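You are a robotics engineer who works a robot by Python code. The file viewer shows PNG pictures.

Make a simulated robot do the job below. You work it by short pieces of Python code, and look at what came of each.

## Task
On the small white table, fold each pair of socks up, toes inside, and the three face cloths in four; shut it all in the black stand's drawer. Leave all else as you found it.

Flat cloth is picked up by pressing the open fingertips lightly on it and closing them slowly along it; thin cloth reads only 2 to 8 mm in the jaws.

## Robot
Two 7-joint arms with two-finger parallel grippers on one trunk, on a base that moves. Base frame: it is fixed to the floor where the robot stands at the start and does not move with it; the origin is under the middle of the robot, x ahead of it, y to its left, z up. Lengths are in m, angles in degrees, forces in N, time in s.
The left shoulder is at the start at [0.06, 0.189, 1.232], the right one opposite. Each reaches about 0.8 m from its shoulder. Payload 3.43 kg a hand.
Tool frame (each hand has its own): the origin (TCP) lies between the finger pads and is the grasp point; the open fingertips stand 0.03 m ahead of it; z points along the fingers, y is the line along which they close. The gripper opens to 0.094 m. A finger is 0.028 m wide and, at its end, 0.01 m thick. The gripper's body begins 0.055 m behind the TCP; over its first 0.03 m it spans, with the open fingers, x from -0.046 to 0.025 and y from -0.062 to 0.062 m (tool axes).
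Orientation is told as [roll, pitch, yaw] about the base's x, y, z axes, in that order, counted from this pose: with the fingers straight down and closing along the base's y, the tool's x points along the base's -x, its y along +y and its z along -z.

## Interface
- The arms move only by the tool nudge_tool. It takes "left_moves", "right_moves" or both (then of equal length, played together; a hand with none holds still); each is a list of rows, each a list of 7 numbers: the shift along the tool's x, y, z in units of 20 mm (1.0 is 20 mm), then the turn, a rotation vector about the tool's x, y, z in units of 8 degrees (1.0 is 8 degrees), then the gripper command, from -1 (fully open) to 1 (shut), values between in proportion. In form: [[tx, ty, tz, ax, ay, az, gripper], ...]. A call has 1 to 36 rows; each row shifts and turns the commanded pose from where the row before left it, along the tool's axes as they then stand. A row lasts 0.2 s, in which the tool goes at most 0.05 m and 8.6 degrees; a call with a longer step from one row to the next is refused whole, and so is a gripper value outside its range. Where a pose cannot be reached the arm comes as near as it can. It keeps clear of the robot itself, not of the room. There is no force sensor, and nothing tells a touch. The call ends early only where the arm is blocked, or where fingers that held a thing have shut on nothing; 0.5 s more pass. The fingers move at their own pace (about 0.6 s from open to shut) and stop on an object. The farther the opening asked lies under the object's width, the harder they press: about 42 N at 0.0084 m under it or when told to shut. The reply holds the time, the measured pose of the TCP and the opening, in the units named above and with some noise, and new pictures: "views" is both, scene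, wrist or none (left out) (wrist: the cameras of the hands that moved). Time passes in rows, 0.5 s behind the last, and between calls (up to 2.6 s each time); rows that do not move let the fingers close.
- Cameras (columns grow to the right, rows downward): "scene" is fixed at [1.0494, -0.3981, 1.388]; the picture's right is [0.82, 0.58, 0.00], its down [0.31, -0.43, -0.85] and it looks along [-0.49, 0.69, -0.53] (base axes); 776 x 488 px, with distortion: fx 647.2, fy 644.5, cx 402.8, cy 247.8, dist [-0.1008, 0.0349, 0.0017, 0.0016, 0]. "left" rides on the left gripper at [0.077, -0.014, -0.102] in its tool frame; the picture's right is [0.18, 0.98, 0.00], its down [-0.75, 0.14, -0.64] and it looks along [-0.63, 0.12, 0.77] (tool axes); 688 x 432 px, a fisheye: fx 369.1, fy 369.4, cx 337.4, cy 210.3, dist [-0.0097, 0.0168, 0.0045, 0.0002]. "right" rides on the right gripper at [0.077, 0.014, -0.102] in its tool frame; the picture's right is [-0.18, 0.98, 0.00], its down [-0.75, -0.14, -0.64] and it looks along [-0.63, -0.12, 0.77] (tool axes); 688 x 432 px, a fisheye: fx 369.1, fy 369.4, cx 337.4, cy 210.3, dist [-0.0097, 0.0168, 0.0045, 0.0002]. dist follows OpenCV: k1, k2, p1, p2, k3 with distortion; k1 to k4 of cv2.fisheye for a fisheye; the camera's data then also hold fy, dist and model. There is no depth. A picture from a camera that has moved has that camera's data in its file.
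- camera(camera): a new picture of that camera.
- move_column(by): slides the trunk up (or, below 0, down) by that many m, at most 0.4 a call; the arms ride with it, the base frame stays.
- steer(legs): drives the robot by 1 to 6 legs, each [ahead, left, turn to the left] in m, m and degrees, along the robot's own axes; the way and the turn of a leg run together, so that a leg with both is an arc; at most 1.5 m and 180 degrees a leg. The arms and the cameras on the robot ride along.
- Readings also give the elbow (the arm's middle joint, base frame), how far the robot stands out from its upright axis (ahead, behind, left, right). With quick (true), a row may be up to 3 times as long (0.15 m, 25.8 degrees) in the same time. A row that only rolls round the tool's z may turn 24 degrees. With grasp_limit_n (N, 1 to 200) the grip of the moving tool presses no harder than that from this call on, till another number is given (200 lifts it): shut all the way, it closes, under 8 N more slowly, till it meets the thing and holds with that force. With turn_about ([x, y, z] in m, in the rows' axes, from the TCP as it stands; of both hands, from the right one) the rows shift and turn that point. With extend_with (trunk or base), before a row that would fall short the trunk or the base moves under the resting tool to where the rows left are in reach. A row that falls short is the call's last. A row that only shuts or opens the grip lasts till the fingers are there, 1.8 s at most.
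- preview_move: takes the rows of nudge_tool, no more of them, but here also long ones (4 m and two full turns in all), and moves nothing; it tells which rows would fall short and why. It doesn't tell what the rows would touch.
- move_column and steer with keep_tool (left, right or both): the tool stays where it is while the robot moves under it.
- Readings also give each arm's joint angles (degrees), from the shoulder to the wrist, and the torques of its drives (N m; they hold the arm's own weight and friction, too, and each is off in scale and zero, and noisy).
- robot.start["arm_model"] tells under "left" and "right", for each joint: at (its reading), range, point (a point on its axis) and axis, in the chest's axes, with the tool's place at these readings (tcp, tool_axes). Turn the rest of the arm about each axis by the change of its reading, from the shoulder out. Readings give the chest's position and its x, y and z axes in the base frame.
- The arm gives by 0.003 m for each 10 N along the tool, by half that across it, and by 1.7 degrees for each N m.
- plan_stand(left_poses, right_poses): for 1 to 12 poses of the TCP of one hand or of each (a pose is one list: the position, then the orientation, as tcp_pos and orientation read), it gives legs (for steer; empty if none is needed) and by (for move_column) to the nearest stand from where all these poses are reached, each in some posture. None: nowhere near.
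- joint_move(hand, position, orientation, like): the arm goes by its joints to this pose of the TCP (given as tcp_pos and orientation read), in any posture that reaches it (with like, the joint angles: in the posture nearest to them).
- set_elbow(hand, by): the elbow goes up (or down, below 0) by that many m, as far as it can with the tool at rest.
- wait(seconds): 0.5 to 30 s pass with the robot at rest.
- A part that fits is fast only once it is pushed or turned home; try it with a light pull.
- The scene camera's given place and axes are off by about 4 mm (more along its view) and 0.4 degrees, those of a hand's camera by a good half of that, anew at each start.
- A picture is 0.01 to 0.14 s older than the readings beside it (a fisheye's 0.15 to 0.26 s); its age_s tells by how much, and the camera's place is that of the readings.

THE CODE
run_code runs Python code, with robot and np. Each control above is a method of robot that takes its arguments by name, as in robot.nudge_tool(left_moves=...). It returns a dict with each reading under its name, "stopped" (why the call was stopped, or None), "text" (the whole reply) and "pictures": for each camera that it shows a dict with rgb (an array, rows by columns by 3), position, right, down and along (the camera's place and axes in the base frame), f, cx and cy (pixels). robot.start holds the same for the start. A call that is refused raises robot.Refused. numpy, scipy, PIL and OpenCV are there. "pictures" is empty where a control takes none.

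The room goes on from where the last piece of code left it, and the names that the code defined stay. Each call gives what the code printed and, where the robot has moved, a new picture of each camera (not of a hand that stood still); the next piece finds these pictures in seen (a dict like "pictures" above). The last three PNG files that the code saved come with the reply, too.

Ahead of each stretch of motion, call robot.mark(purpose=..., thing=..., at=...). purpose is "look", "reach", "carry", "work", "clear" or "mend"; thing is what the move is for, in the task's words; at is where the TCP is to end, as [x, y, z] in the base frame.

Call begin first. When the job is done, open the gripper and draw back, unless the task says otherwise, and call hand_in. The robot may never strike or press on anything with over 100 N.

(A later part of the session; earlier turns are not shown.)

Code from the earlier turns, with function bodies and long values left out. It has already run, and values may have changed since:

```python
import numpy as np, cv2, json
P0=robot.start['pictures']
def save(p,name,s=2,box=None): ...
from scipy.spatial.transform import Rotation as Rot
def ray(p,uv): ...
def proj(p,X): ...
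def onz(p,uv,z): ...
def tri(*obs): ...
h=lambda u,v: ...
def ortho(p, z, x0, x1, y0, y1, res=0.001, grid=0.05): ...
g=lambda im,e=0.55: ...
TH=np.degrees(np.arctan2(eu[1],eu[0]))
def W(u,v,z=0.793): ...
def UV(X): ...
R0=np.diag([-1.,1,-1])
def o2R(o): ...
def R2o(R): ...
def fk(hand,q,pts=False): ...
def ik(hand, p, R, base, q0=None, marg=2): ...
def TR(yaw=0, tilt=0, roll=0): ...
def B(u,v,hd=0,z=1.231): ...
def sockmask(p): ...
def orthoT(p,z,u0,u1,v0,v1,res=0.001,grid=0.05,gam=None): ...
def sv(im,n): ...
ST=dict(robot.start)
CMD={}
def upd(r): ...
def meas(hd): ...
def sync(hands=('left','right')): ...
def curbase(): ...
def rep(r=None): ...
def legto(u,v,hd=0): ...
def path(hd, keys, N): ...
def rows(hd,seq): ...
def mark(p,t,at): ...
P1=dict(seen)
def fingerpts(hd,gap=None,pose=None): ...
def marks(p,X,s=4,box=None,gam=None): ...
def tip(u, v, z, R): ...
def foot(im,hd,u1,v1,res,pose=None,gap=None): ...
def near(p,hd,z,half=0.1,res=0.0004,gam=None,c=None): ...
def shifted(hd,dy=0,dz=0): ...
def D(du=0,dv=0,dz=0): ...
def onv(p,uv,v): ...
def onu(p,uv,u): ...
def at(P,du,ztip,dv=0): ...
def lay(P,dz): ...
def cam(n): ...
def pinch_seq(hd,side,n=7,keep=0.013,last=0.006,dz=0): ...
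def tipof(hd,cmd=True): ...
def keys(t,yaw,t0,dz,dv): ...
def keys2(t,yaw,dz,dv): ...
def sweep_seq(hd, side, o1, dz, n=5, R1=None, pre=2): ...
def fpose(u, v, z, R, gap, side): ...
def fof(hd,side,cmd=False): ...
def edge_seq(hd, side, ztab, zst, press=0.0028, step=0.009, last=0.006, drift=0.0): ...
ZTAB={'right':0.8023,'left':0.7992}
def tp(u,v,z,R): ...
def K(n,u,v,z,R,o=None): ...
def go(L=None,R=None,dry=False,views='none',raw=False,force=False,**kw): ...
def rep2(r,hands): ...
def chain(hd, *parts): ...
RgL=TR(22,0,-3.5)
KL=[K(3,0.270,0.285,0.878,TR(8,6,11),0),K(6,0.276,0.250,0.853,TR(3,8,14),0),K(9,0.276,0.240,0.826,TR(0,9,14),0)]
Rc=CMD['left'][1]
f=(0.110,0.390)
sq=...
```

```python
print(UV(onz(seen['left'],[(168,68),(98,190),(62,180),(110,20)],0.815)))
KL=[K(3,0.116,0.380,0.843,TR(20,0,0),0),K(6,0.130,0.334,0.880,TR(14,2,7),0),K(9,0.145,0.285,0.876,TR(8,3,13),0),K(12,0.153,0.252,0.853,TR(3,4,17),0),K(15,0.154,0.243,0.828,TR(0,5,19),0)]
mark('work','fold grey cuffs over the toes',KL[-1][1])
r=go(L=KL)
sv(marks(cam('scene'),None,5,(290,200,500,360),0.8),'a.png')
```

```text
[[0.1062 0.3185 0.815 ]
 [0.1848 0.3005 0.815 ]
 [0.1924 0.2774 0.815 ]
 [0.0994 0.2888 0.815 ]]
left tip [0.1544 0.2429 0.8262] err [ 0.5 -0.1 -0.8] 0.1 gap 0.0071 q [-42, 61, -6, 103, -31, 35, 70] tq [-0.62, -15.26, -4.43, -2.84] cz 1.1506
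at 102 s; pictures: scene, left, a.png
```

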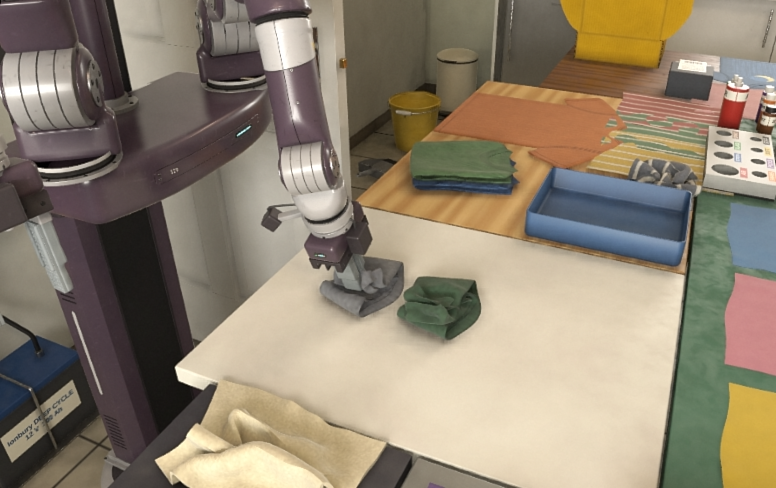

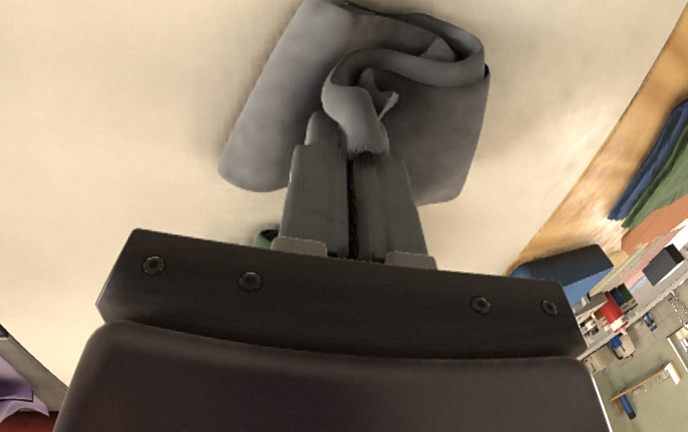

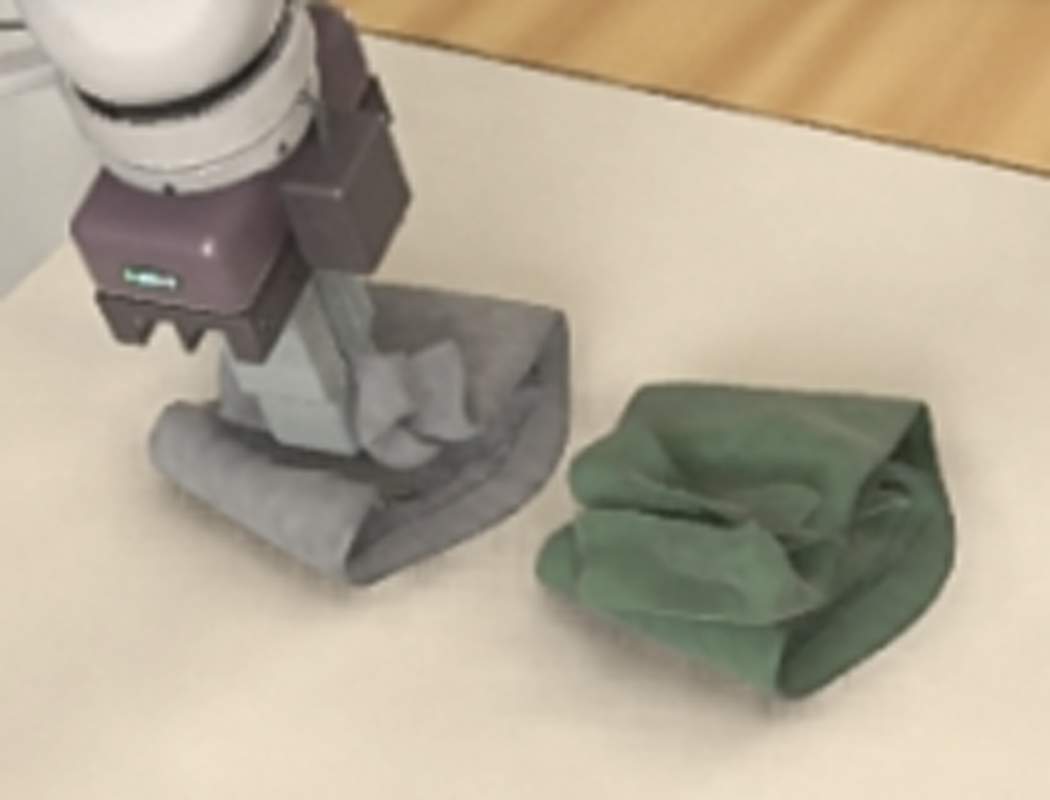

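```python
P2R=cam('right')
sv(marks(P2R,None,6,(190,0,400,110),0.5),'a.png')
sv(np.hstack([marks(P0['right'],None,8,(120,140,220,230),0.5),marks(P1['right'],None,8,(0,40,100,130),0.5)]),'b.png')
sv(orthoT(P2R,0.80,-0.03,0.42,-0.58,0.05,res=0.0005,gam=0.7),'c.png')
```

```text
at 104 s; pictures: a.png, b.png, c.png
```

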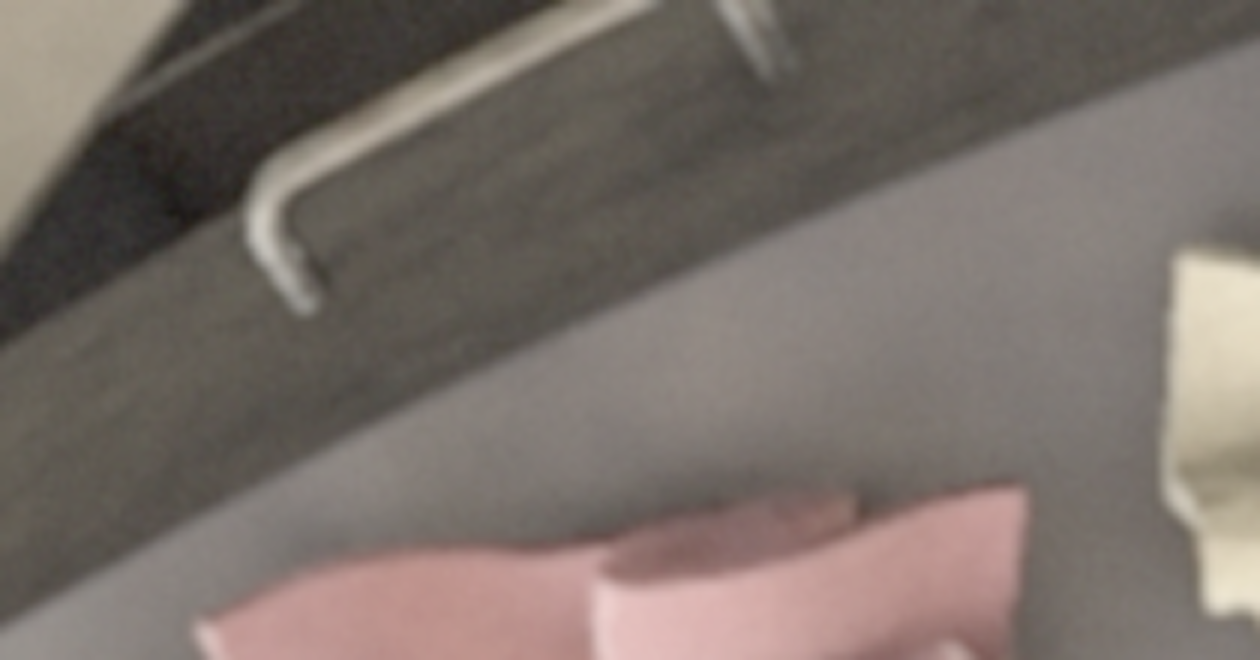

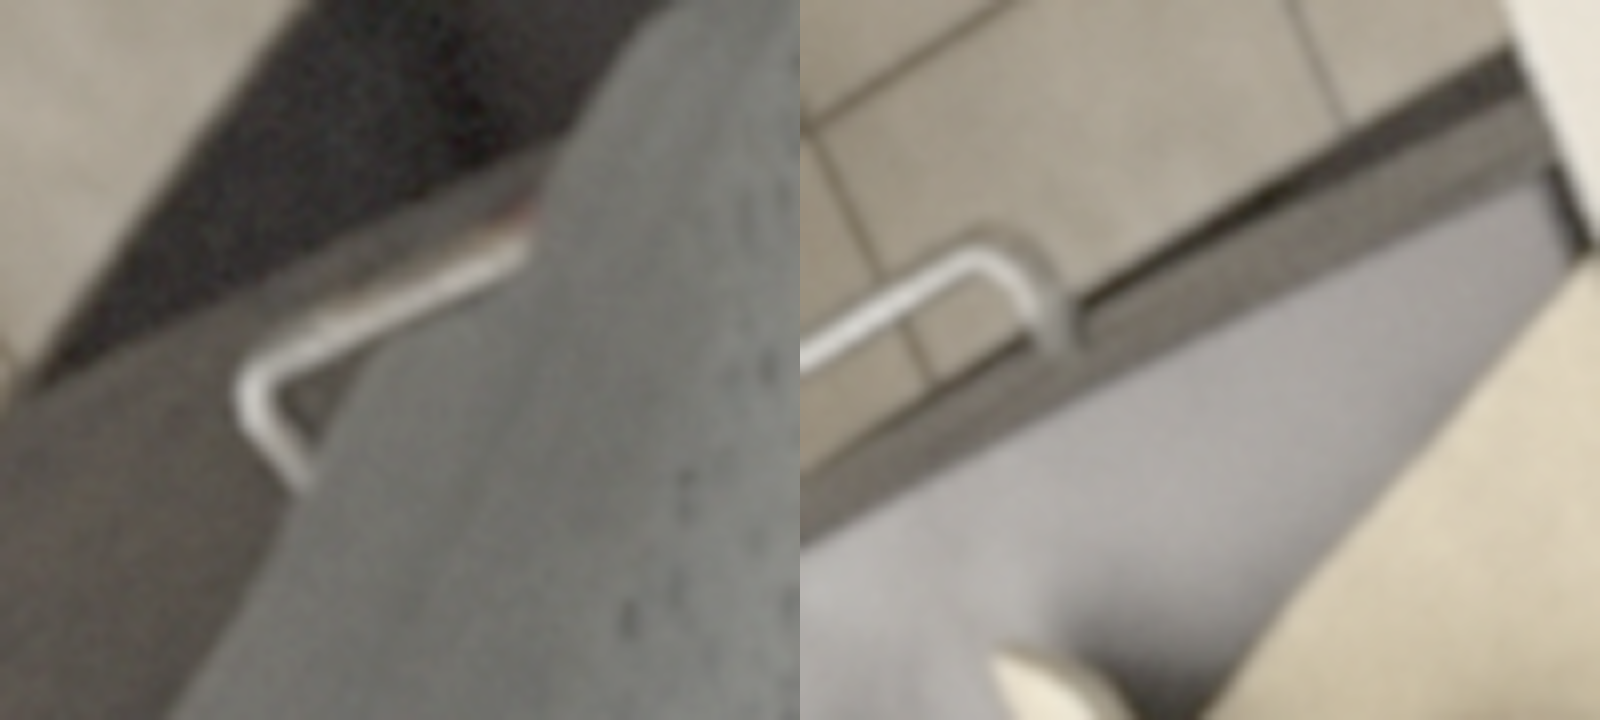

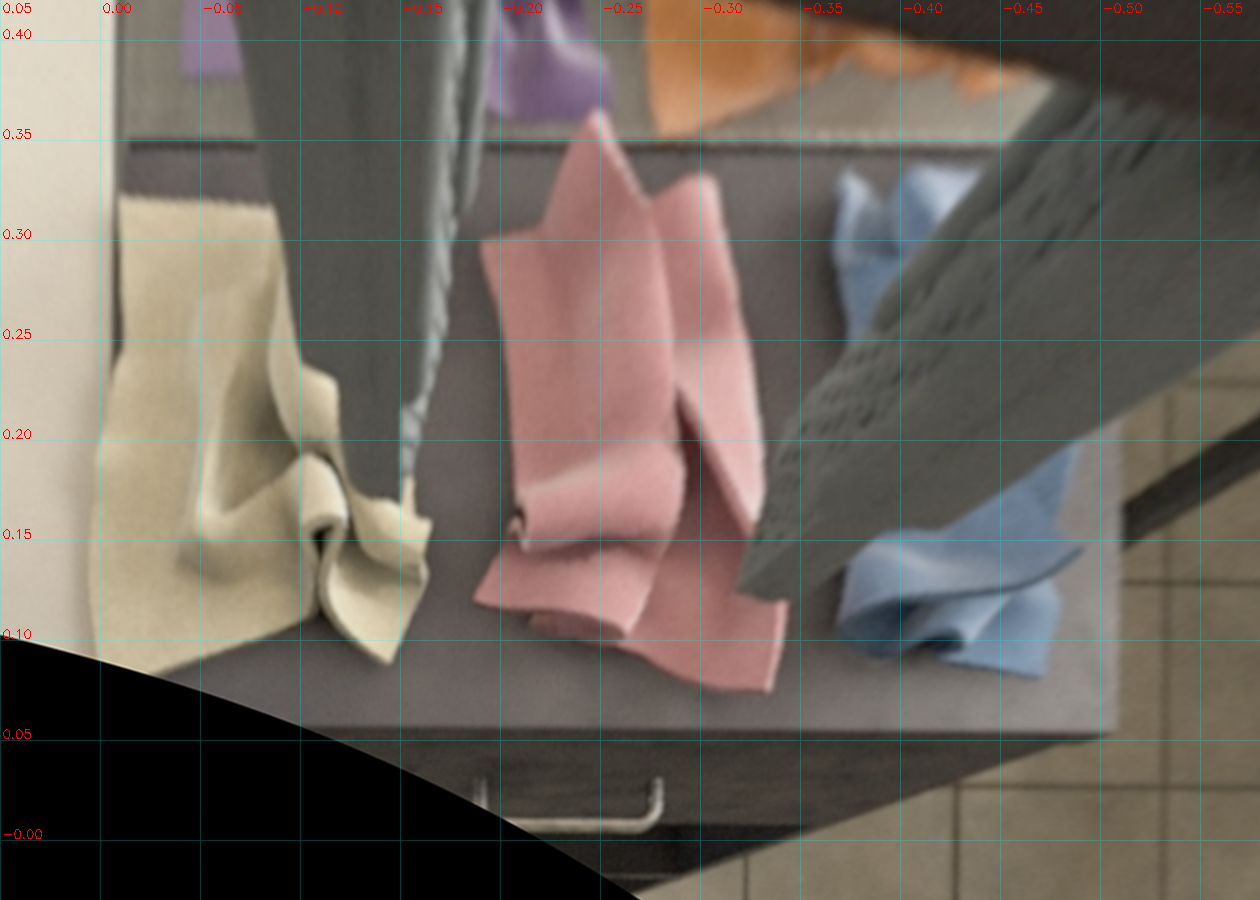

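```python
def T(*o):
    X,e=tri(*o); return UV(X),e
z=lambda x,y,s,x0,y0:(x0+x/s-0.5,y0+y/s-0.5)
print('right bend',T((P2R,z(265,200,6,190,0)),(P0['right'],z(252,388,8,120,140))))
print('left foot',T((P2R,z(785,70,6,190,0)),(P1['right'],z(262,335,8,0,40))))
print('top FR',T((P2R,(119,150)),(P0['right'],h(140,533))))
for zz in (0.70,0.71,0.72,0.73):
    print(zz,UV(onz(P2R,[z(315,300,6,190,0),z(785,70,6,190,0),z(450,92,6,190,0)],zz))[:,:2].tolist(),UV(onz(P1['right'],[z(262,335,8,0,40),z(80,305,8,0,40)],zz))[:,:2].tolist(),UV(onz(P0['right'],[z(400,305,8,120,140)],zz))[:,:2].tolist())
for zz in (0.78,0.79,0.80):
    print(zz,'front edge',UV(onz(P2R,[z(640,285,6,190,0)],zz)),UV(onz(P1['right'],[z(400,345,8,0,40)],zz)),UV(onz(P0['right'],[h(600,365)],zz)))
print('drawer bottom',onu(P2R,[z(100,285,6,190,0)],0.066),onu(P0['right'],[z(200,310,8,120,140)],0.066))
```

```text
right bend (array([ 0.0352, -0.3114,  0.7052]), [0.0028, 0.0028])
left foot (array([ 0.0602, -0.2043,  0.7002]), [0.0008, 0.0008])
top FR (array([ 0.0624, -0.518 ,  0.7857]), [0.0018, 0.0018])
0.7 [[0.0598, -0.3182], [0.061, -0.2046], [0.0327, -0.2672]] [[0.0595, -0.2041], [0.0359, -0.2483]] [[0.0381, -0.2727]]
0.71 [[0.0568, -0.3141], [0.0579, -0.203], [0.0303, -0.2643]] [[0.0589, -0.1932], [0.036, -0.2363]] [[0.034, -0.2646]]
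0.72 [[0.0538, -0.31], [0.0549, -0.2015], [0.0279, -0.2613]] [[0.0584, -0.1823], [0.036, -0.2244]] [[0.0299, -0.2565]]
0.73 [[0.0507, -0.3059], [0.0519, -0.1999], [0.0255, -0.2584]] [[0.0579, -0.1715], [0.036, -0.2125]] [[0.0258, -0.2484]]
0.78 front edge [[ 0.0618 -0.2332  0.78  ]] [[ 0.0668 -0.0905  0.78  ]] [[ 0.0766 -0.0637  0.78  ]]
0.79 front edge [[ 0.0581 -0.2305  0.79  ]] [[ 0.066  -0.0804  0.79  ]] [[ 0.0704 -0.0598  0.79  ]]
0.8 front edge [[ 0.0544 -0.2279  0.8   ]] [[ 0.0651 -0.0702  0.8   ]] [[ 0.0642 -0.0559  0.8   ]]
drawer bottom [[ 0.066  -0.4308  0.5526]] [[ 0.066  -0.425   0.5771]]
at 104 s; pictures: none, as the robot has not moved
```

```python
def TR2(yaw=0,tilt=0,roll=0):
    return (Rot.from_euler('z',TH+yaw,degrees=True)*Rot.from_euler('x',roll,degrees=True)*Rot.from_euler('y',-tilt,degrees=True)).as_matrix()@R0
b=list(curbase())
for cz in (1.15,1.10):
 b[3]=cz
 for ro in (45,60,75):
  for t in (0,20,35):
    R=TR2(-90,t,ro); q=[70,60,20,80,60,40,-60]; out=[]
    for u in (0.034,-0.04,-0.11,-0.19):
        p=W(u,-0.255,0.703)-R[:,2]*0.016
        q,e1,e2=ik('right',p,R,b,q,1); out.append((np.round(q).astype(int).tolist(),e1))
    print(cz,ro,t,out[0],out[2][1],out[3])
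```

```text
1.15 45 0 ([80, 68, 38, 72, 99, 45, -89], 0.0) 0.0 ([117, 74, 29, 71, 58, 48, -83], 0.0)
1.15 45 20 ([75, 60, 59, 69, 137, 54, -116], 0.0) 0.0 ([122, 65, 48, 70, 88, 48, -114], 0.0)
1.15 45 35 ([66, 50, 94, 37, 158, 54, -120], 1.8) 1.8 ([125, 52, 94, 30, 97, 54, -115], 0.0)
1.15 60 0 ([84, 64, 68, 38, 90, 54, -78], 1.5) 2.6 ([121, 98, -12, 92, 61, 54, -89], 5.7)
1.15 60 20 ([81, 58, 94, 18, 116, 54, -91], 3.7) 1.1 ([126, 99, -12, 102, 83, 54, -112], 2.3)
1.15 60 35 ([73, 56, 94, 26, 142, 54, -104], 13.8) 6.6 ([125, 53, 94, 26, 90, 54, -100], 2.8)
1.15 75 0 ([83, 64, 93, 3, 91, 54, -69], 10.1) 9.7 ([122, 99, -12, 94, 64, 54, -94], 15.6)
1.15 75 20 ([81, 68, 94, 3, 112, 54, -79], 19.4) 2.6 ([126, 100, -12, 101, 80, 54, -105], 8.5)
1.15 75 35 ([76, 71, 94, 3, 132, 54, -88], 34.2) 11.3 ([126, 59, 74, 46, 90, 54, -98], 0.6)
1.1 45 0 ([80, 58, 40, 81, 99, 45, -88], 0.0) 0.0 ([117, 63, 31, 79, 57, 48, -82], 0.0)
1.1 45 20 ([75, 49, 59, 80, 137, 54, -116], 0.0) 0.0 ([122, 54, 49, 80, 88, 48, -114], 0.0)
1.1 45 35 ([66, 34, 94, 54, 158, 54, -120], 2.3) 1.9 ([125, 36, 94, 48, 98, 54, -117], 0.1)
1.1 60 0 ([84, 50, 72, 47, 90, 54, -78], 1.5) 2.5 ([121, 89, -12, 102, 61, 54, -90], 5.5)
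1.1 60 20 ([81, 40, 94, 38, 118, 54, -94], 3.8) 1.1 ([126, 90, -12, 112, 83, 54, -113], 2.4)
1.1 60 35 ([73, 38, 94, 46, 143, 54, -106], 12.4) 6.1 ([125, 38, 94, 43, 91, 54, -102], 2.3)
1.1 75 0 ([83, 46, 94, 23, 92, 54, -72], 9.1) 9.8 ([122, 90, -12, 104, 64, 54, -94], 15.4)
1.1 75 20 ([81, 44, 94, 31, 113, 54, -84], 14.1) 2.6 ([126, 91, -12, 110, 80, 54, -106], 8.8)
1.1 75 35 ([76, 42, 94, 38, 133, 54, -92], 23.3) 9.5 ([126, 45, 77, 57, 90, 54, -98], 0.6)
at 104 s; pictures: none, as the robot has not moved
```

```python
b=list(curbase())
for cz in (1.15,):
 b[3]=cz
 for ro in (50,60,70,80):
  for t in (0,15,30):
    R=TR2(-90,t,ro); q=[70,60,20,80,-80,-60,80]; out=[]
    for u in (0.034,-0.04,-0.11,-0.19):
        p=W(u,-0.255,0.703)-R[:,2]*0.016
        q,e1,e2=ik('right',p,R,b,q,1); out.append((np.round(q).astype(int).tolist(),e1))
    print(cz,ro,t,out[0],out[2][1],out[3])
print(ST['right_joint angles'])
```

```text
1.15 50 0 ([82, 77, 26, 80, -80, -50, 87], 0.0) 0.0 ([119, 82, 17, 75, -123, -53, 96], 0.0)
1.15 50 15 ([79, 73, 35, 83, -53, -58, 66], 0.0) 0.0 ([123, 78, 26, 80, -101, -51, 73], 0.0)
1.15 50 30 ([72, 75, 40, 85, -30, -73, 55], 0.0) 0.0 ([126, 77, 33, 83, -81, -57, 51], 0.0)
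1.15 60 0 ([86, 84, 24, 74, -85, -60, 88], 0.0) 0.0 ([122, 90, 15, 66, -126, -65, 98], 0.0)
1.15 60 15 ([84, 80, 33, 78, -61, -66, 70], 0.0) 0.0 ([126, 85, 23, 72, -109, -61, 81], 0.0)
1.15 60 30 ([77, 81, 39, 80, -39, -79, 60], 0.0) 0.0 ([128, 89, 17, 86, -88, -63, 60], 5.9)
1.15 70 0 ([89, 92, 22, 67, -89, -70, 90], 0.0) 0.0 ([124, 100, 12, 55, -127, -78, 102], 0.0)
1.15 70 15 ([87, 88, 30, 72, -68, -74, 74], 0.0) 0.0 ([128, 94, 19, 64, -113, -72, 88], 1.7)
1.15 70 30 ([81, 88, 36, 74, -46, -85, 65], 0.0) 0.0 ([128, 98, 10, 82, -94, -70, 70], 16.1)
1.15 80 0 ([91, 102, 17, 58, -91, -80, 92], 0.0) 0.0 ([125, 113, 5, 42, -126, -92, 106], 0.0)
1.15 80 15 ([89, 98, 26, 65, -73, -83, 79], 0.0) 0.0 ([128, 97, 37, 32, -116, -86, 101], 7.8)
1.15 80 30 ([83, 97, 32, 68, -52, -92, 72], 0.0) 0.0 ([128, 101, 17, 66, -98, -79, 81], 23.8)
[56.3, 3.9, 11.4, 126.6, 13.2, 31.2, -52.4]
at 104 s; pictures: none, as the robot has not moved
```

```python
Rc=CMD['left'][1]
mark('clear','grey socks',W(0.14,0.46,0.97))
r=go(L=[K(2,0.148,0.238,0.829,Rc,0.0),K(4,0.147,0.223,0.829,Rc,0.036),K(6,0.146,0.207,0.842,TR(0,5,16),0.04),K(9,0.145,0.215,0.895,TR(0,4,10),0.05),(17,W(0.14,0.46,0.98),TR(0,0,0),0.05)])
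sync(['right'])
RH=TR2(-90,0,60)
def hp(u,back=0.016,v=-0.259,z=0.703): return W(u,v,z)-RH[:,2]*back
KR=[(6,W(-0.03,-0.23,0.95),TR(-50,22,0),0.05),(10,W(-0.055,-0.265,0.85),TR(-68,33,0),0.045),(15,W(-0.04,-0.265,0.78),TR2(-85,18,35),0.04),(20,hp(0.034,0.07),RH,0.036)]
SQ=go(R=KR,dry=True)
q=ST['right_joint angles']
for i,(p,R,o) in enumerate(SQ['right']):
    q,e1,e2=ik('right',p,R,curbase(),q,1)
    if i%2: print(i,np.round(q).astype(int),e1)
sv(marks(cam('scene'),None,5,(290,220,500,360),0.8),'a.png')
```

```text
left tip [0.1396 0.4601 0.9489] err [-0.4  0.3 -1.1] 0.3 gap 0.0502 q [2, 29, -3, 130, 1, 24, -3] tq [-1.34, -11.18, -3.49, -3.5] cz 1.1507
right_moves 20 max step 0.0308 9.8
right hand would fall short: row 10, 11, 20 (row 10: joint 3, 5, 7 at its end (1 is at the shoulder); short by 0.019 m and 4.0 degrees; another posture of the arm reaches the last pose; with extend_with the robot looks for a place from which the rows are in reach)
1 [ 60   6  16 128  21  20 -52] 0.0
3 [ 64   2  34 120  41  11 -64] 0.0
5 [ 67 -12  67 100  57   7 -73] 0.0
7 [  70  -17   90   83  139    6 -148] 0.0
9 [  73   -5   94   76  163   18 -168] 2.3
11 [  74    7   91   72  157   24 -152] 0.0
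13 [  82   27   74   75  128   33 -120] 0.0
15 [  88   42   64   72  109   42 -104] 0.0
17 [ 92  55  57  66  95  51 -93] 0.0
19 [ 92  82  11  91  90  54 -94] 0.6
at 107 s; pictures: scene, left, a.png
```

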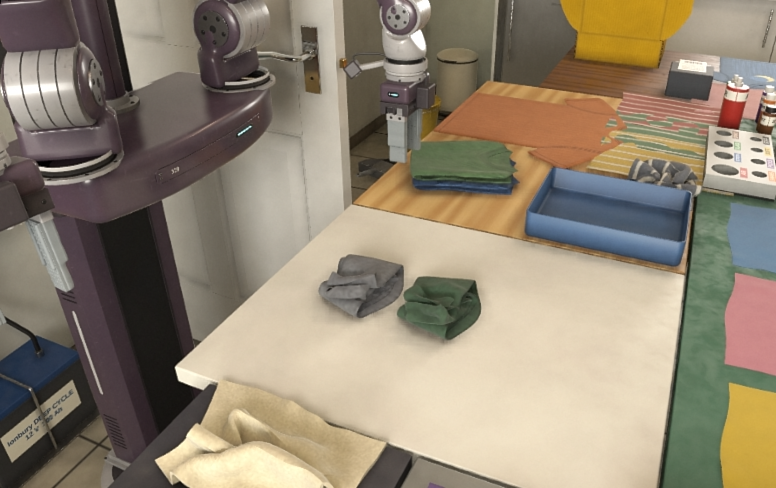

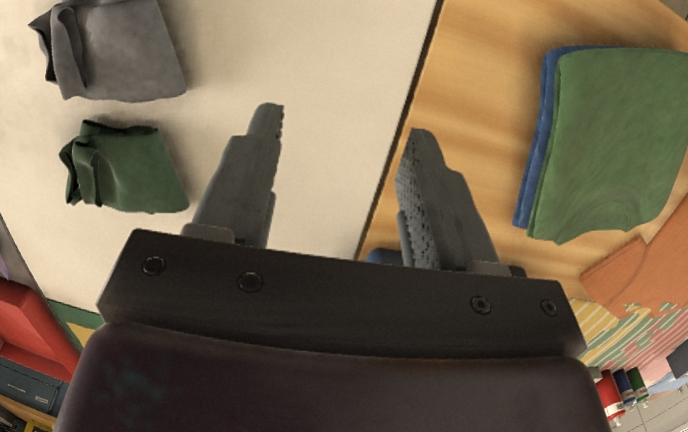

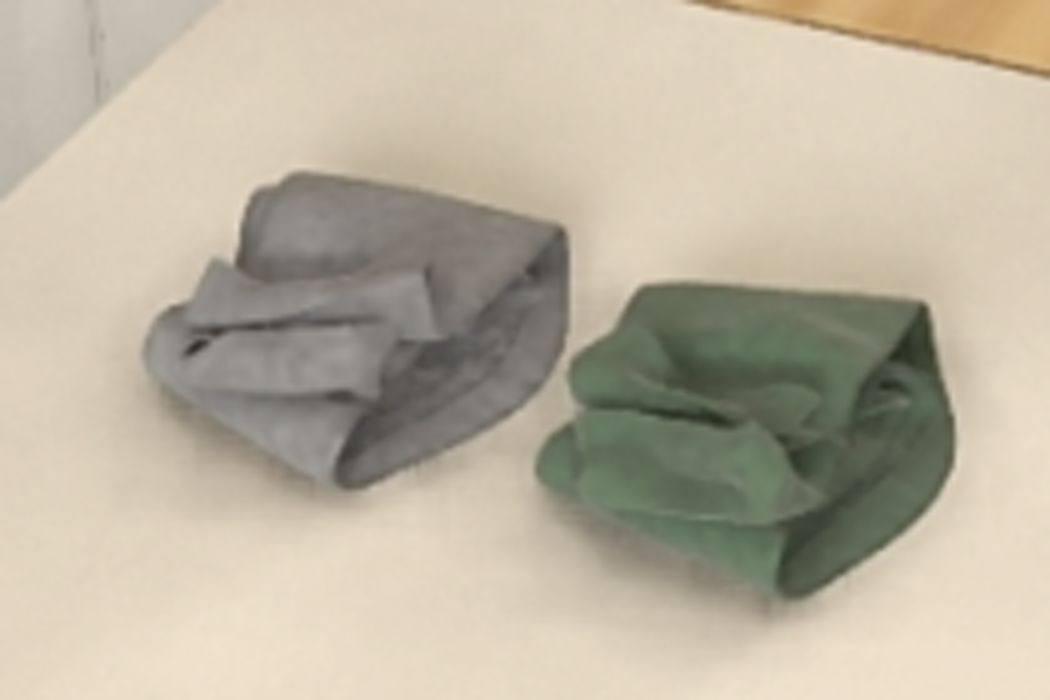

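```python
RH=TR2(-90,0,50)
KR=[(6,W(-0.03,-0.22,0.95),TR2(-45,4,10),0.05),(12,W(-0.04,-0.255,0.83),TR2(-78,0,33),0.035),(17,hp(0.034,0.07),RH,0.028)]
SQ=go(R=KR,dry=True)
mark('reach',"handle of the black stand's drawer",hp(0.034,0.02))
r=go(R=KR)
PH=cam('right')
sv(marks(PH,np.array([W(0.034,v,0.703) for v in np.linspace(-0.31,-0.21,6)]+[W(0.062,v,0.703) for v in(-0.316,-0.204)]),2,None,0.55),'a.png')
```

```text
right_moves 17 max step 0.022 7.4
every row is in reach
right tip [ 0.0023 -0.2605  0.7287] err [-1.  -1.5  0.1] 0.2 gap 0.0275 q [90, 63, 42, 74, 89, 50, -88] tq [-0.9, -12.29, -6.46, -1.37] cz 1.1505
at 112 s; pictures: scene, right, a.png
```

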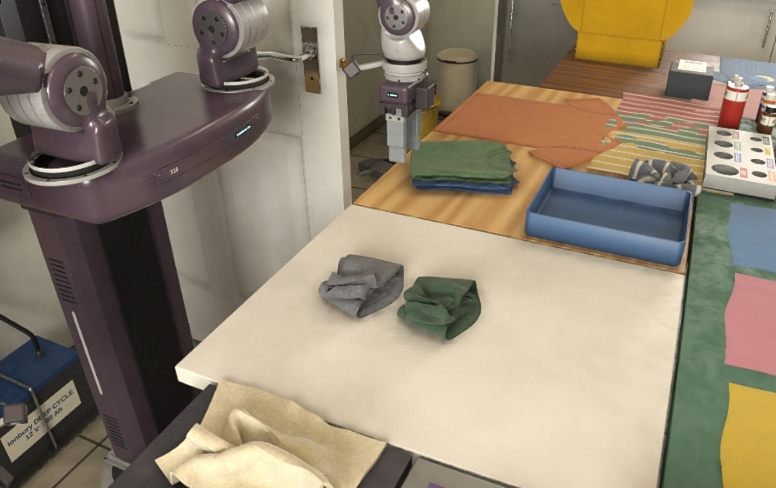

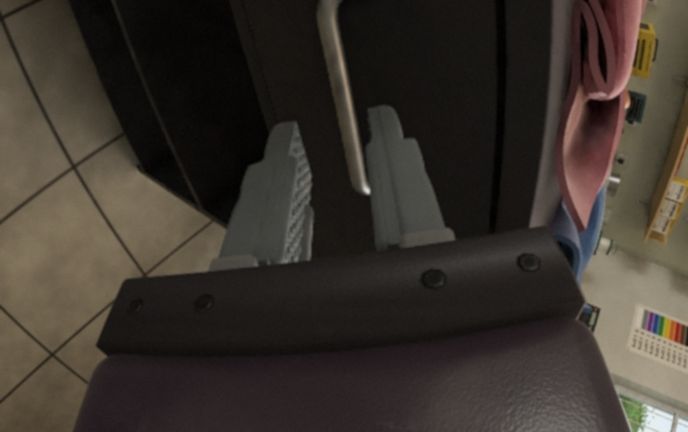

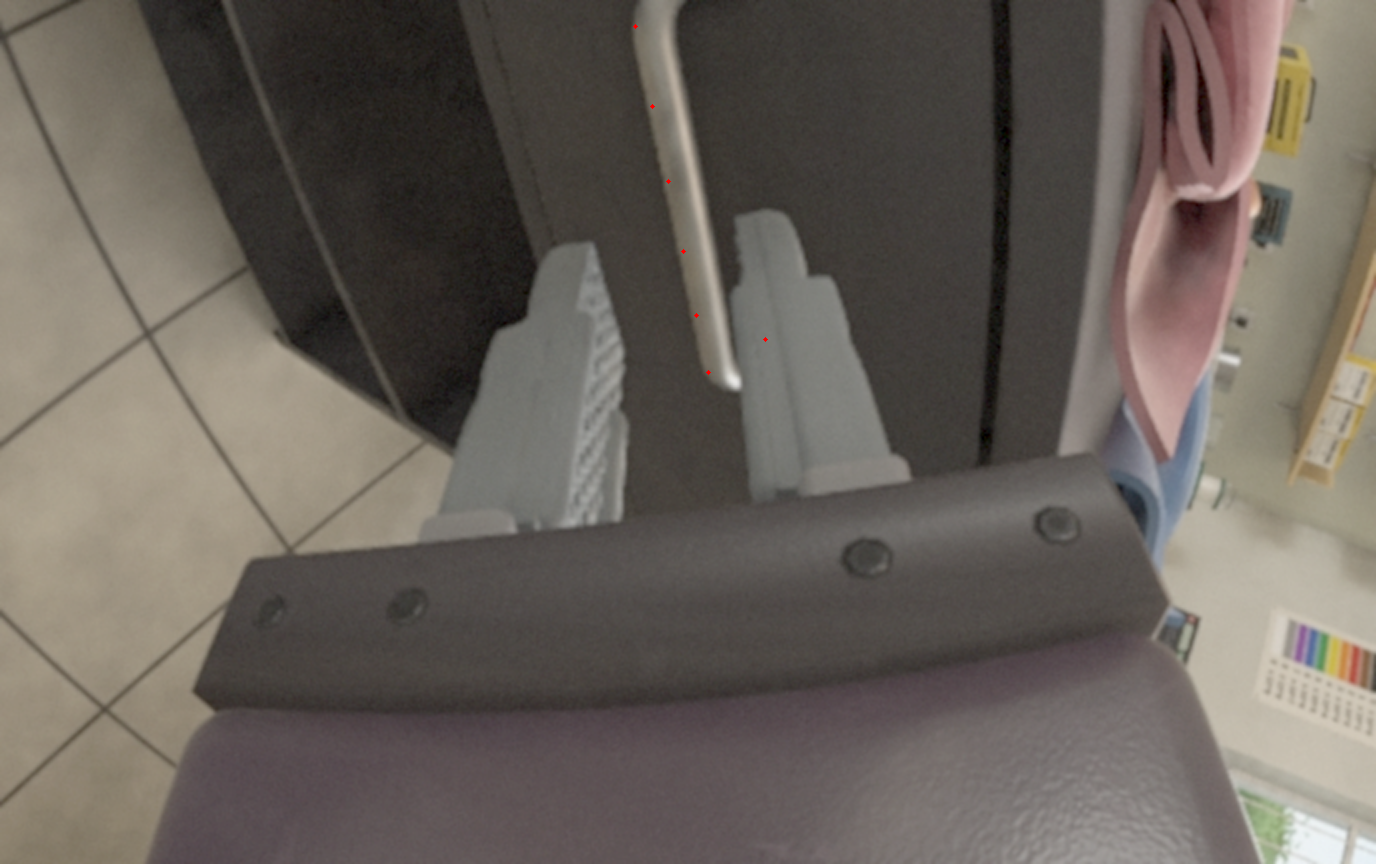

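```python
for u in (0.030,0.033,0.036,0.039):
    print(u,onu(PH,[h(663,80),h(684,180),h(712,330)],u).round(4).tolist())
print('drawer top gap',onu(PH,[h(1002,100),h(990,400)],0.062),'bottom',onu(PH,[h(505,100),h(545,220)],0.062),'top edge',onu(PH,[h(1102,100),h(1068,400)],0.062))
print(UV(PH['position']))
print(T((PH,h(716,375)),(P2R,z(265,200,6,190,0))),T((PH,h(655,15)),(P1['right'],z(178,245,8,0,40))))
```

```text
0.03 [[0.03, -0.222, 0.7119], [0.03, -0.2469, 0.7121], [0.03, -0.2901, 0.7117]]
0.033 [[0.033, -0.223, 0.7091], [0.033, -0.2485, 0.7093], [0.033, -0.2928, 0.7088]]
0.036 [[0.036, -0.2239, 0.7062], [0.036, -0.2501, 0.7064], [0.036, -0.2955, 0.706]]
0.039 [[0.039, -0.2249, 0.7033], [0.039, -0.2517, 0.7035], [0.039, -0.2982, 0.7031]]
drawer top gap [[ 0.062  -0.2306  0.7777]
 [ 0.062  -0.3121  0.7786]] bottom [[ 0.062  -0.2388  0.6031]
 [ 0.062  -0.2882  0.6058]] top edge [[ 0.062  -0.2271  0.7995]
 [ 0.062  -0.3039  0.8   ]]
[-0.0889 -0.1838  0.8257]
(array([ 0.033 , -0.3107,  0.7065]), [0.0013, 0.0013]) (array([ 0.0364, -0.2077,  0.7068]), [0.0007, 0.0007])
at 112 s; pictures: none, as the robot has not moved
```

```python
sync(['right'])
pb=hp(0.035,0.0195,-0.260,0.707)
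mark('reach',"handle of the black stand's drawer",pb)
r=go(R=[(2,hp(0.035,0.048,-0.260,0.707),RH,0.026),(5,pb,RH,0.026),(6,None,None,0.026),(8,None,None,0.0)])
```

```text
right tip [ 0.0435 -0.2594  0.7   ] err [ 0.4  0.6 -0.3] 0.3 gap 0.0086 q [83, 69, 41, 67, 95, 50, -86] tq [-0.23, -11.78, -6.96, -2.03] cz 1.1505
at 114 s; pictures: scene, right
```

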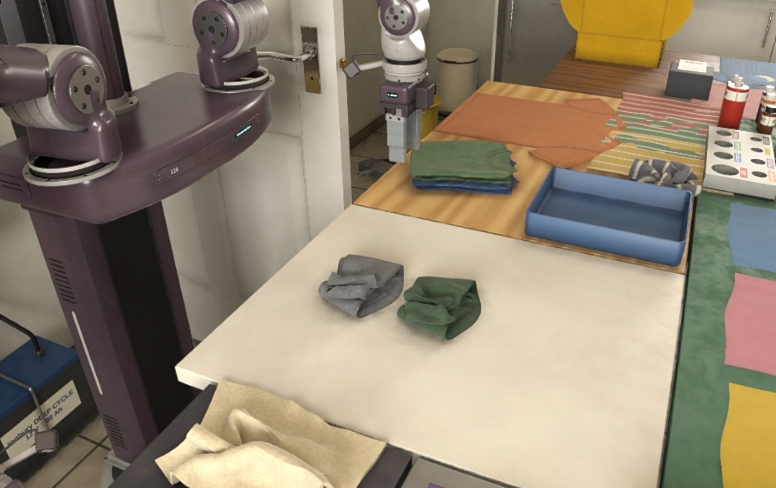

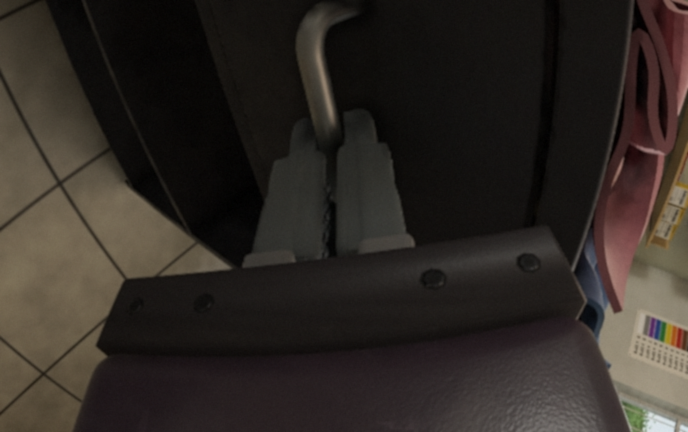

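```python
mark('work',"black stand's drawer, pull open",pb+D(-0.17))
r=go(R=[(2,pb+D(-0.012),None,0),(11,pb+D(-0.158),None,0),(13,pb+D(-0.17),None,0)])
PH2=cam('right'); sv(marks(PH2,None,2,None,0.55),'a.png')
```

```text
right tip [-0.1242 -0.2559  0.6997] err [ 2.6  3.7 -0.5] 0.9 gap 0.0086 q [111, 73, 33, 69, 64, 52, -83] tq [1.75, -15.9, -10.87, -4.96] cz 1.1488
at 117 s; pictures: scene, right, a.png
```

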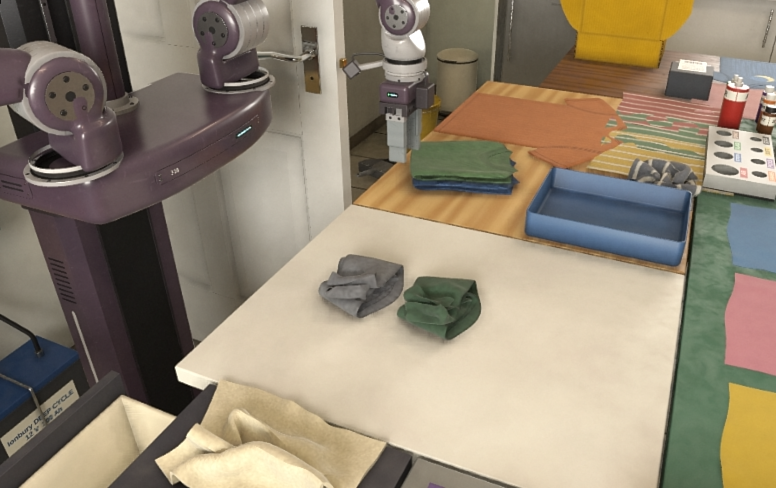

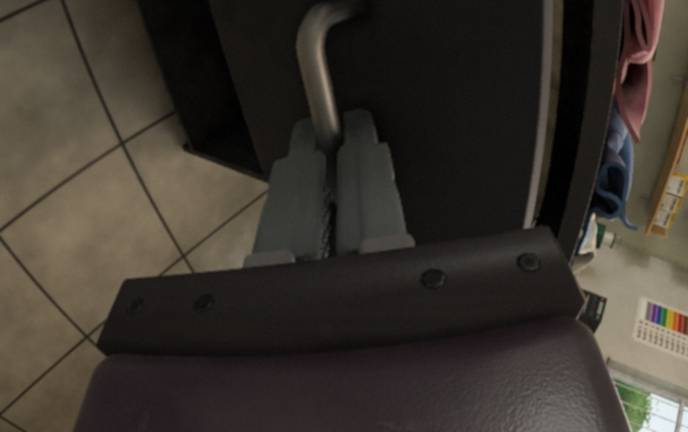

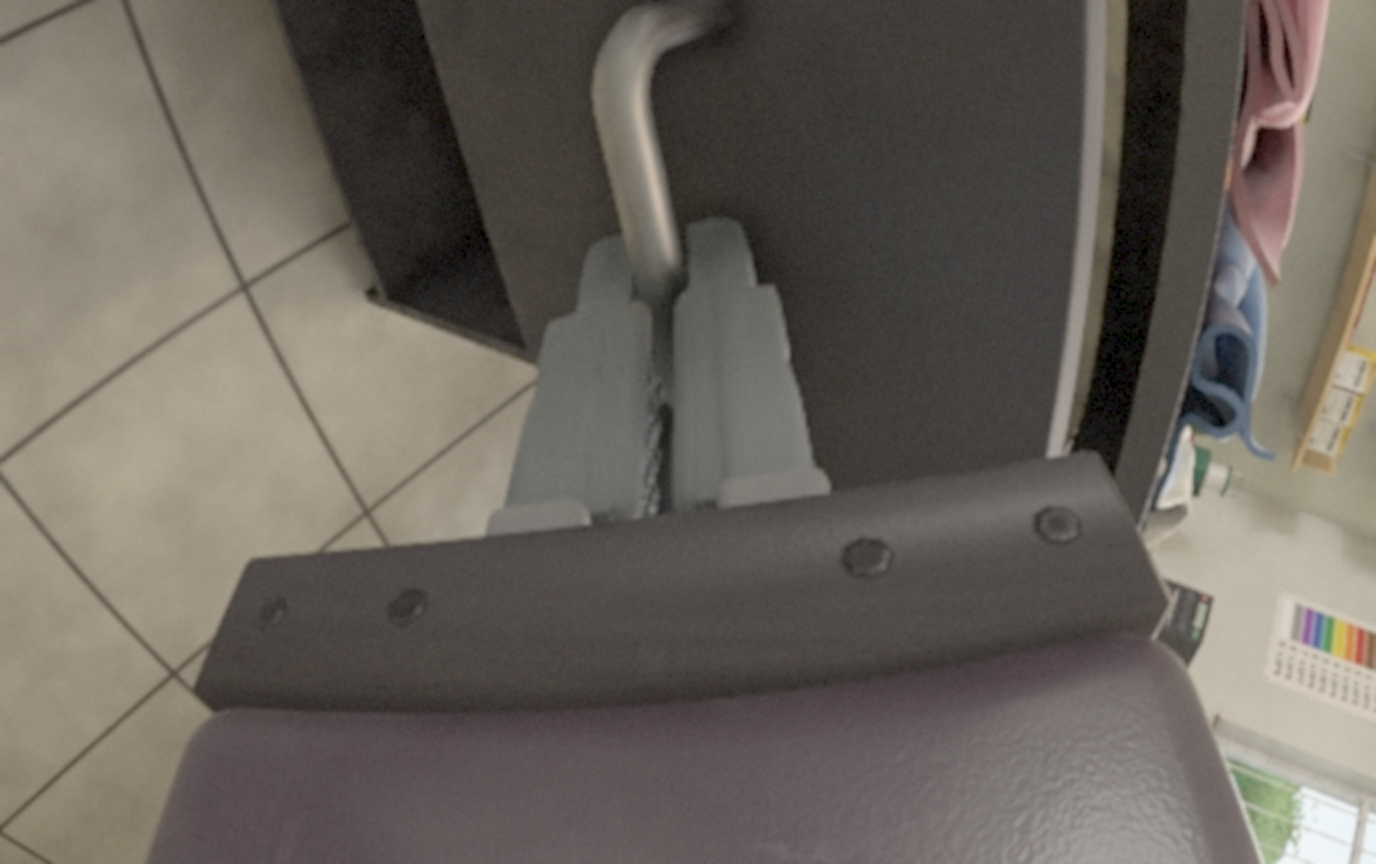

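```python
mark('work',"black stand's drawer, pull open",pb+D(-0.215,0.005))
r=go(R=[(5,pb+D(-0.212,0.005),None,0)])
print(onv(cam('scene'),[(120,396),(105,372)],-0.04),onz(cam('scene'),[(120,396)],0.76))
```

```text
right tip [-0.1679 -0.2553  0.6998] err [ 0.9 -0.7 -0.5] 0.9 gap 0.0086 q [118, 75, 30, 67, 57, 55, -81] tq [0.79, -12.76, -5.76, -1.02] cz 1.1487
[[-0.0816 -0.04    0.7414]
 [-0.0968 -0.04    0.7811]] [[ 0.37139032 -0.1109958   0.76      ]]
at 118 s; pictures: scene, right
```

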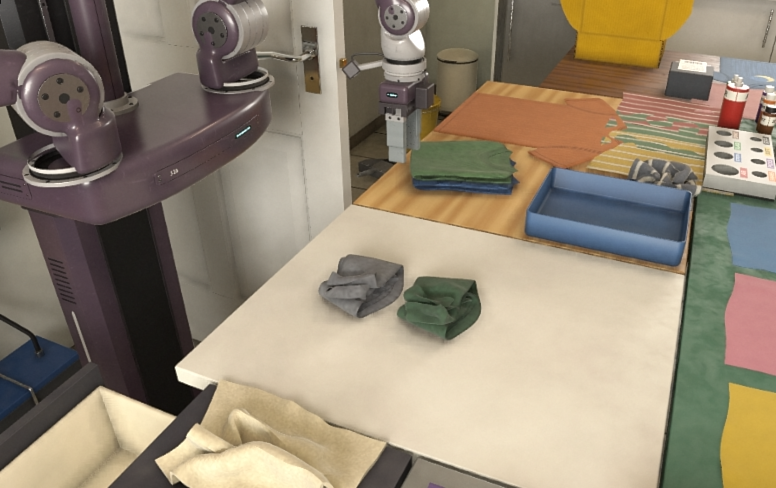

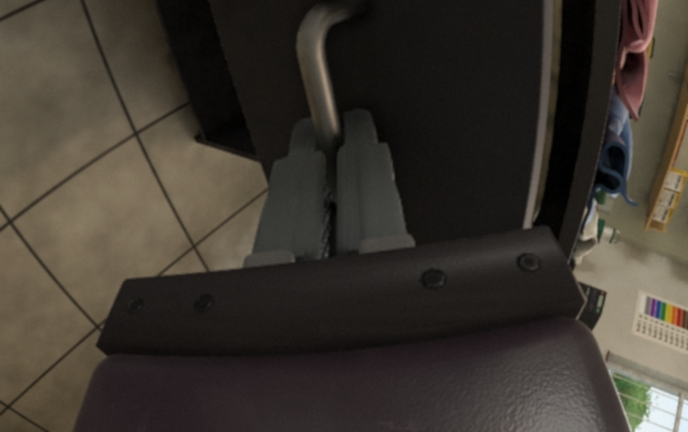

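```python
sync(['right'])
p0,Rc=CMD['right']
mark('clear',"black stand's drawer",W(-0.10,-0.2,0.95))
KR=[(2,p0,Rc,0.027),(4,p0-Rc[:,2]*0.035,TR2(-90,0,46),0.027),(8,W(-0.195,-0.245,0.835),TR2(-90,0,30),0.04),(14,W(-0.055,-0.15,0.98),TR2(-90,0,5),0.094)]
r=go(R=KR)
PD=cam('right'); sv(orthoT(PD,0.755,-0.22,0.2,-0.58,0.05,res=0.0006,gam=0.7),'a.png')
sv(orthoT(cam('scene'),0.812,0.04,0.38,0.12,0.42,res=0.0004,grid=0.02,gam=0.8),'b.png')
```

```text
right tip [-0.051  -0.1485  0.9478] err [ 1.6  1.7 -2.2] 0.7 gap 0.0937 q [63, 21, -3, 147, 18, 12, 9] tq [-0.49, -6.61, -5.32, -2.63] cz 1.1488
at 122 s; pictures: scene, right, a.png, b.png
```

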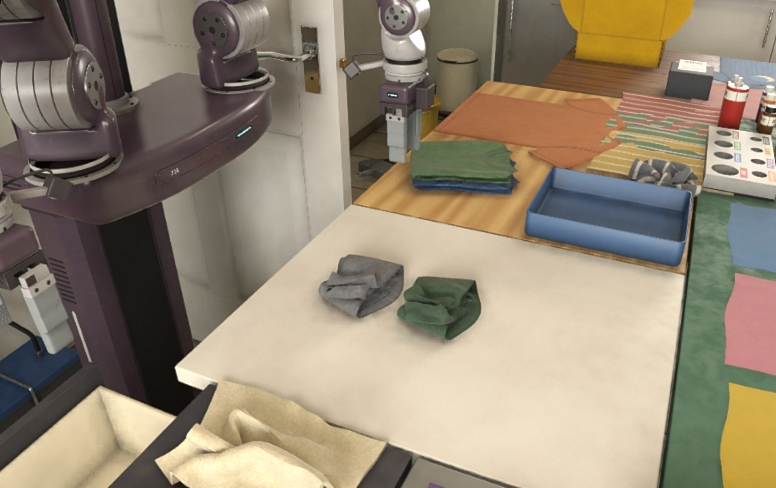

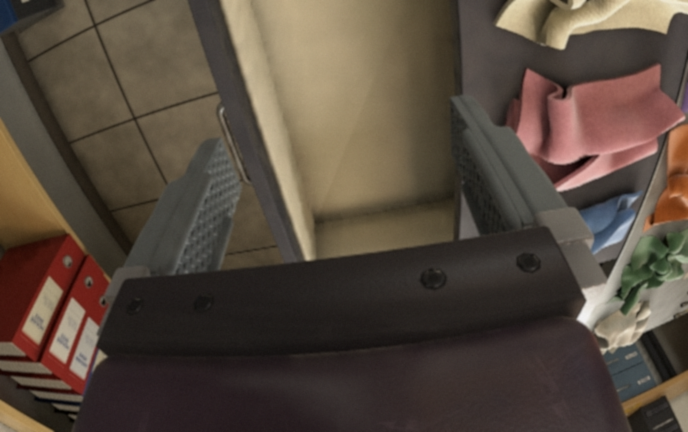

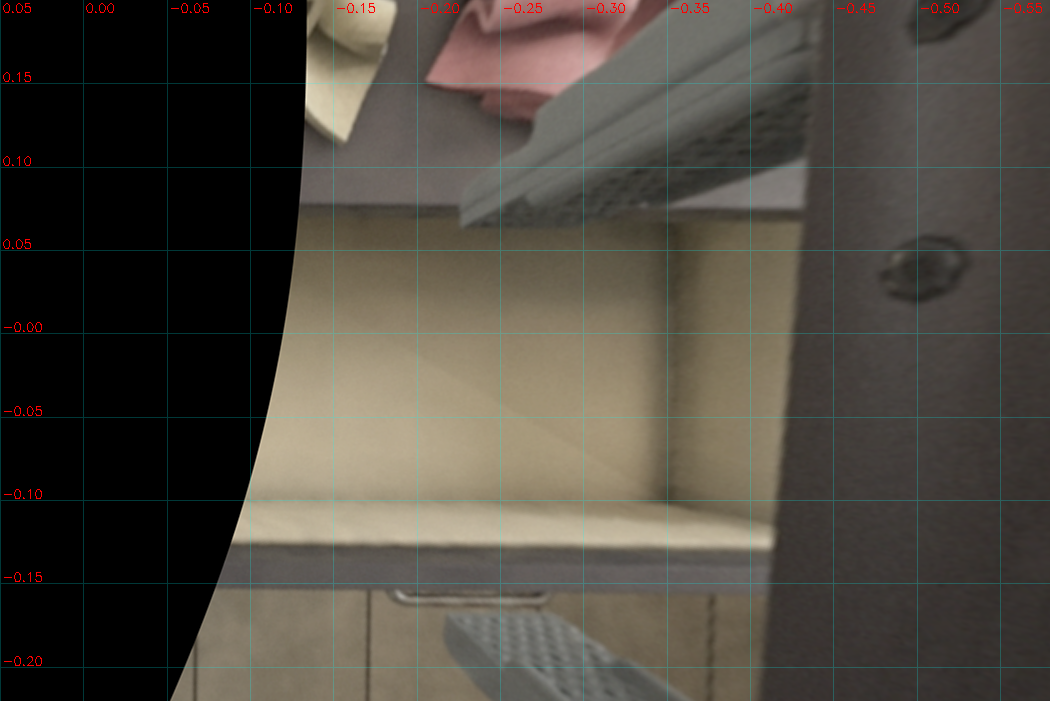

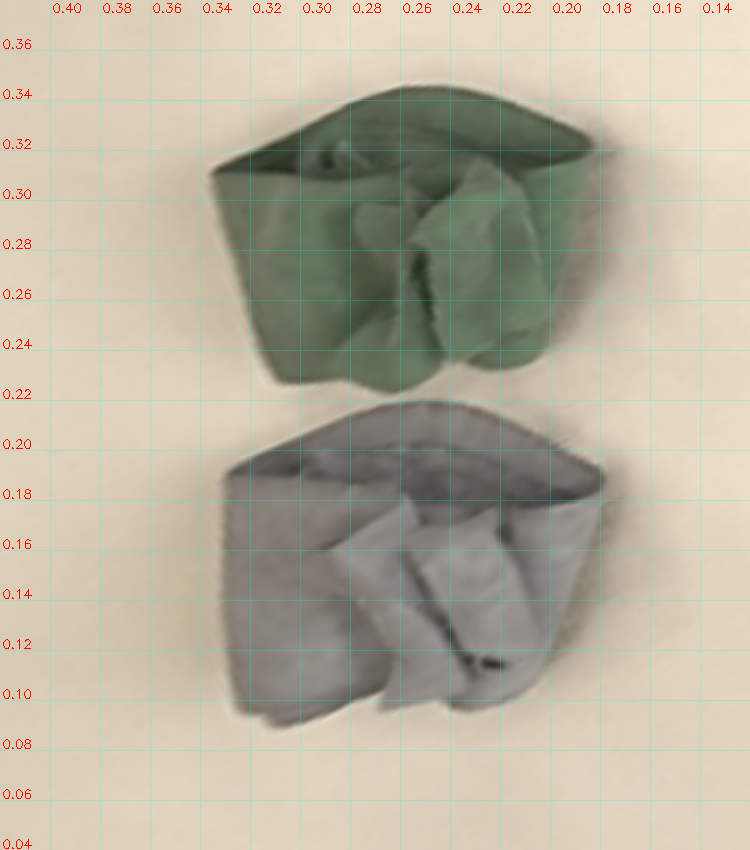

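```python
s=cam('scene')
print('floor far corner',onu(PD,[(315,221)],-0.119),onu(PD,[(315,221)],-0.122),'top inner',onu(PD,[(250,30),(305,240)],-0.119))
print('left corner top/floor',onu(s,[(100,389),(120,449)],-0.119))
sync(['right'])
Rg=TR(-90,0,2)
mark('reach','folded grey socks',tp(0.146,0.268,0.803,Rg))
r=go(R=[(6,W(0.06,-0.01,0.975),TR(-90,0,3),0.094),(12,tp(0.138,0.235,0.90,Rg),Rg,0.094),(16,tp(0.146,0.268,0.858,Rg),Rg,0.094)])
sv(np.hstack([near(cam('right'),'right',0.806,gam=0.8),near(cam('right'),'right',0.825,gam=0.8)]),'a.png')
```

```text
floor far corner [[-0.119  -0.4428  0.6463]] [[-0.122  -0.4582  0.6283]] top inner [[-0.119  -0.1326  0.6926]
 [-0.119  -0.3732  0.7588]]
left corner top/floor [[-0.119  -0.0414  0.7409]
 [-0.119  -0.0436  0.6161]]
right_moves 16 max step 0.0538 0.3
Traceback (most recent call last):
  File "code51", line 8, in <module>
    r=go(R=[(6,W(0.06,-0.01,0.975),TR(-90,0,3),0.094),(12,tp(0.138,0.235,0.90,Rg),Rg,0.094),(16,tp(0.146,0.268,0.858,Rg),Rg,0.094)])
  File "code27", line 17, in go
    r=robot.nudge_tool(**A,**kw); upd(r)
Refused: row 8 steps farther than a row can; nothing moved
at 122 s; pictures: scene
```

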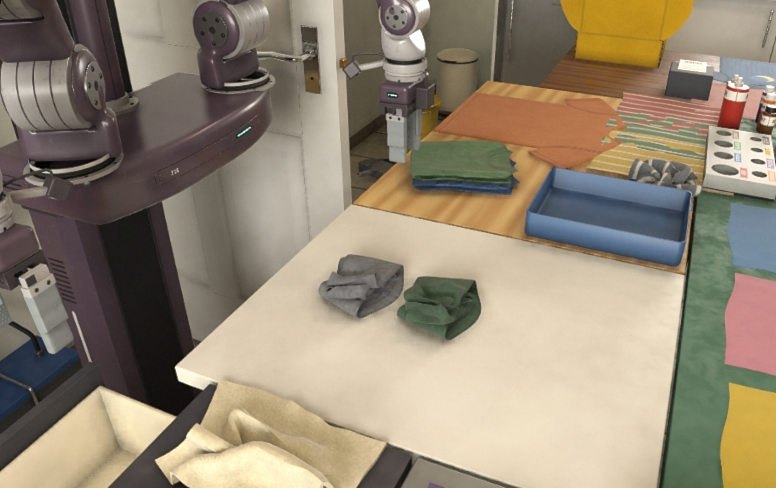

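```python
r=go(R=[(6,W(0.06,-0.01,0.975),TR(-90,0,3),0.094),(14,tp(0.138,0.235,0.90,Rg),Rg,0.094),(18,tp(0.146,0.268,0.858,Rg),Rg,0.094)])
sv(np.hstack([near(cam('right'),'right',0.806,gam=0.8),near(cam('right'),'right',0.825,gam=0.8)]),'a.png')
```

```text
right tip [0.1478 0.2679 0.8592] err [ 1.7 -0.2  1.2] 0.3 gap 0.0937 q [-32, 38, 16, 105, -3, 18, 125] tq [-0.4, -12.05, -8.34, -2.52] cz 1.1492
at 127 s; pictures: scene, right, a.png
```

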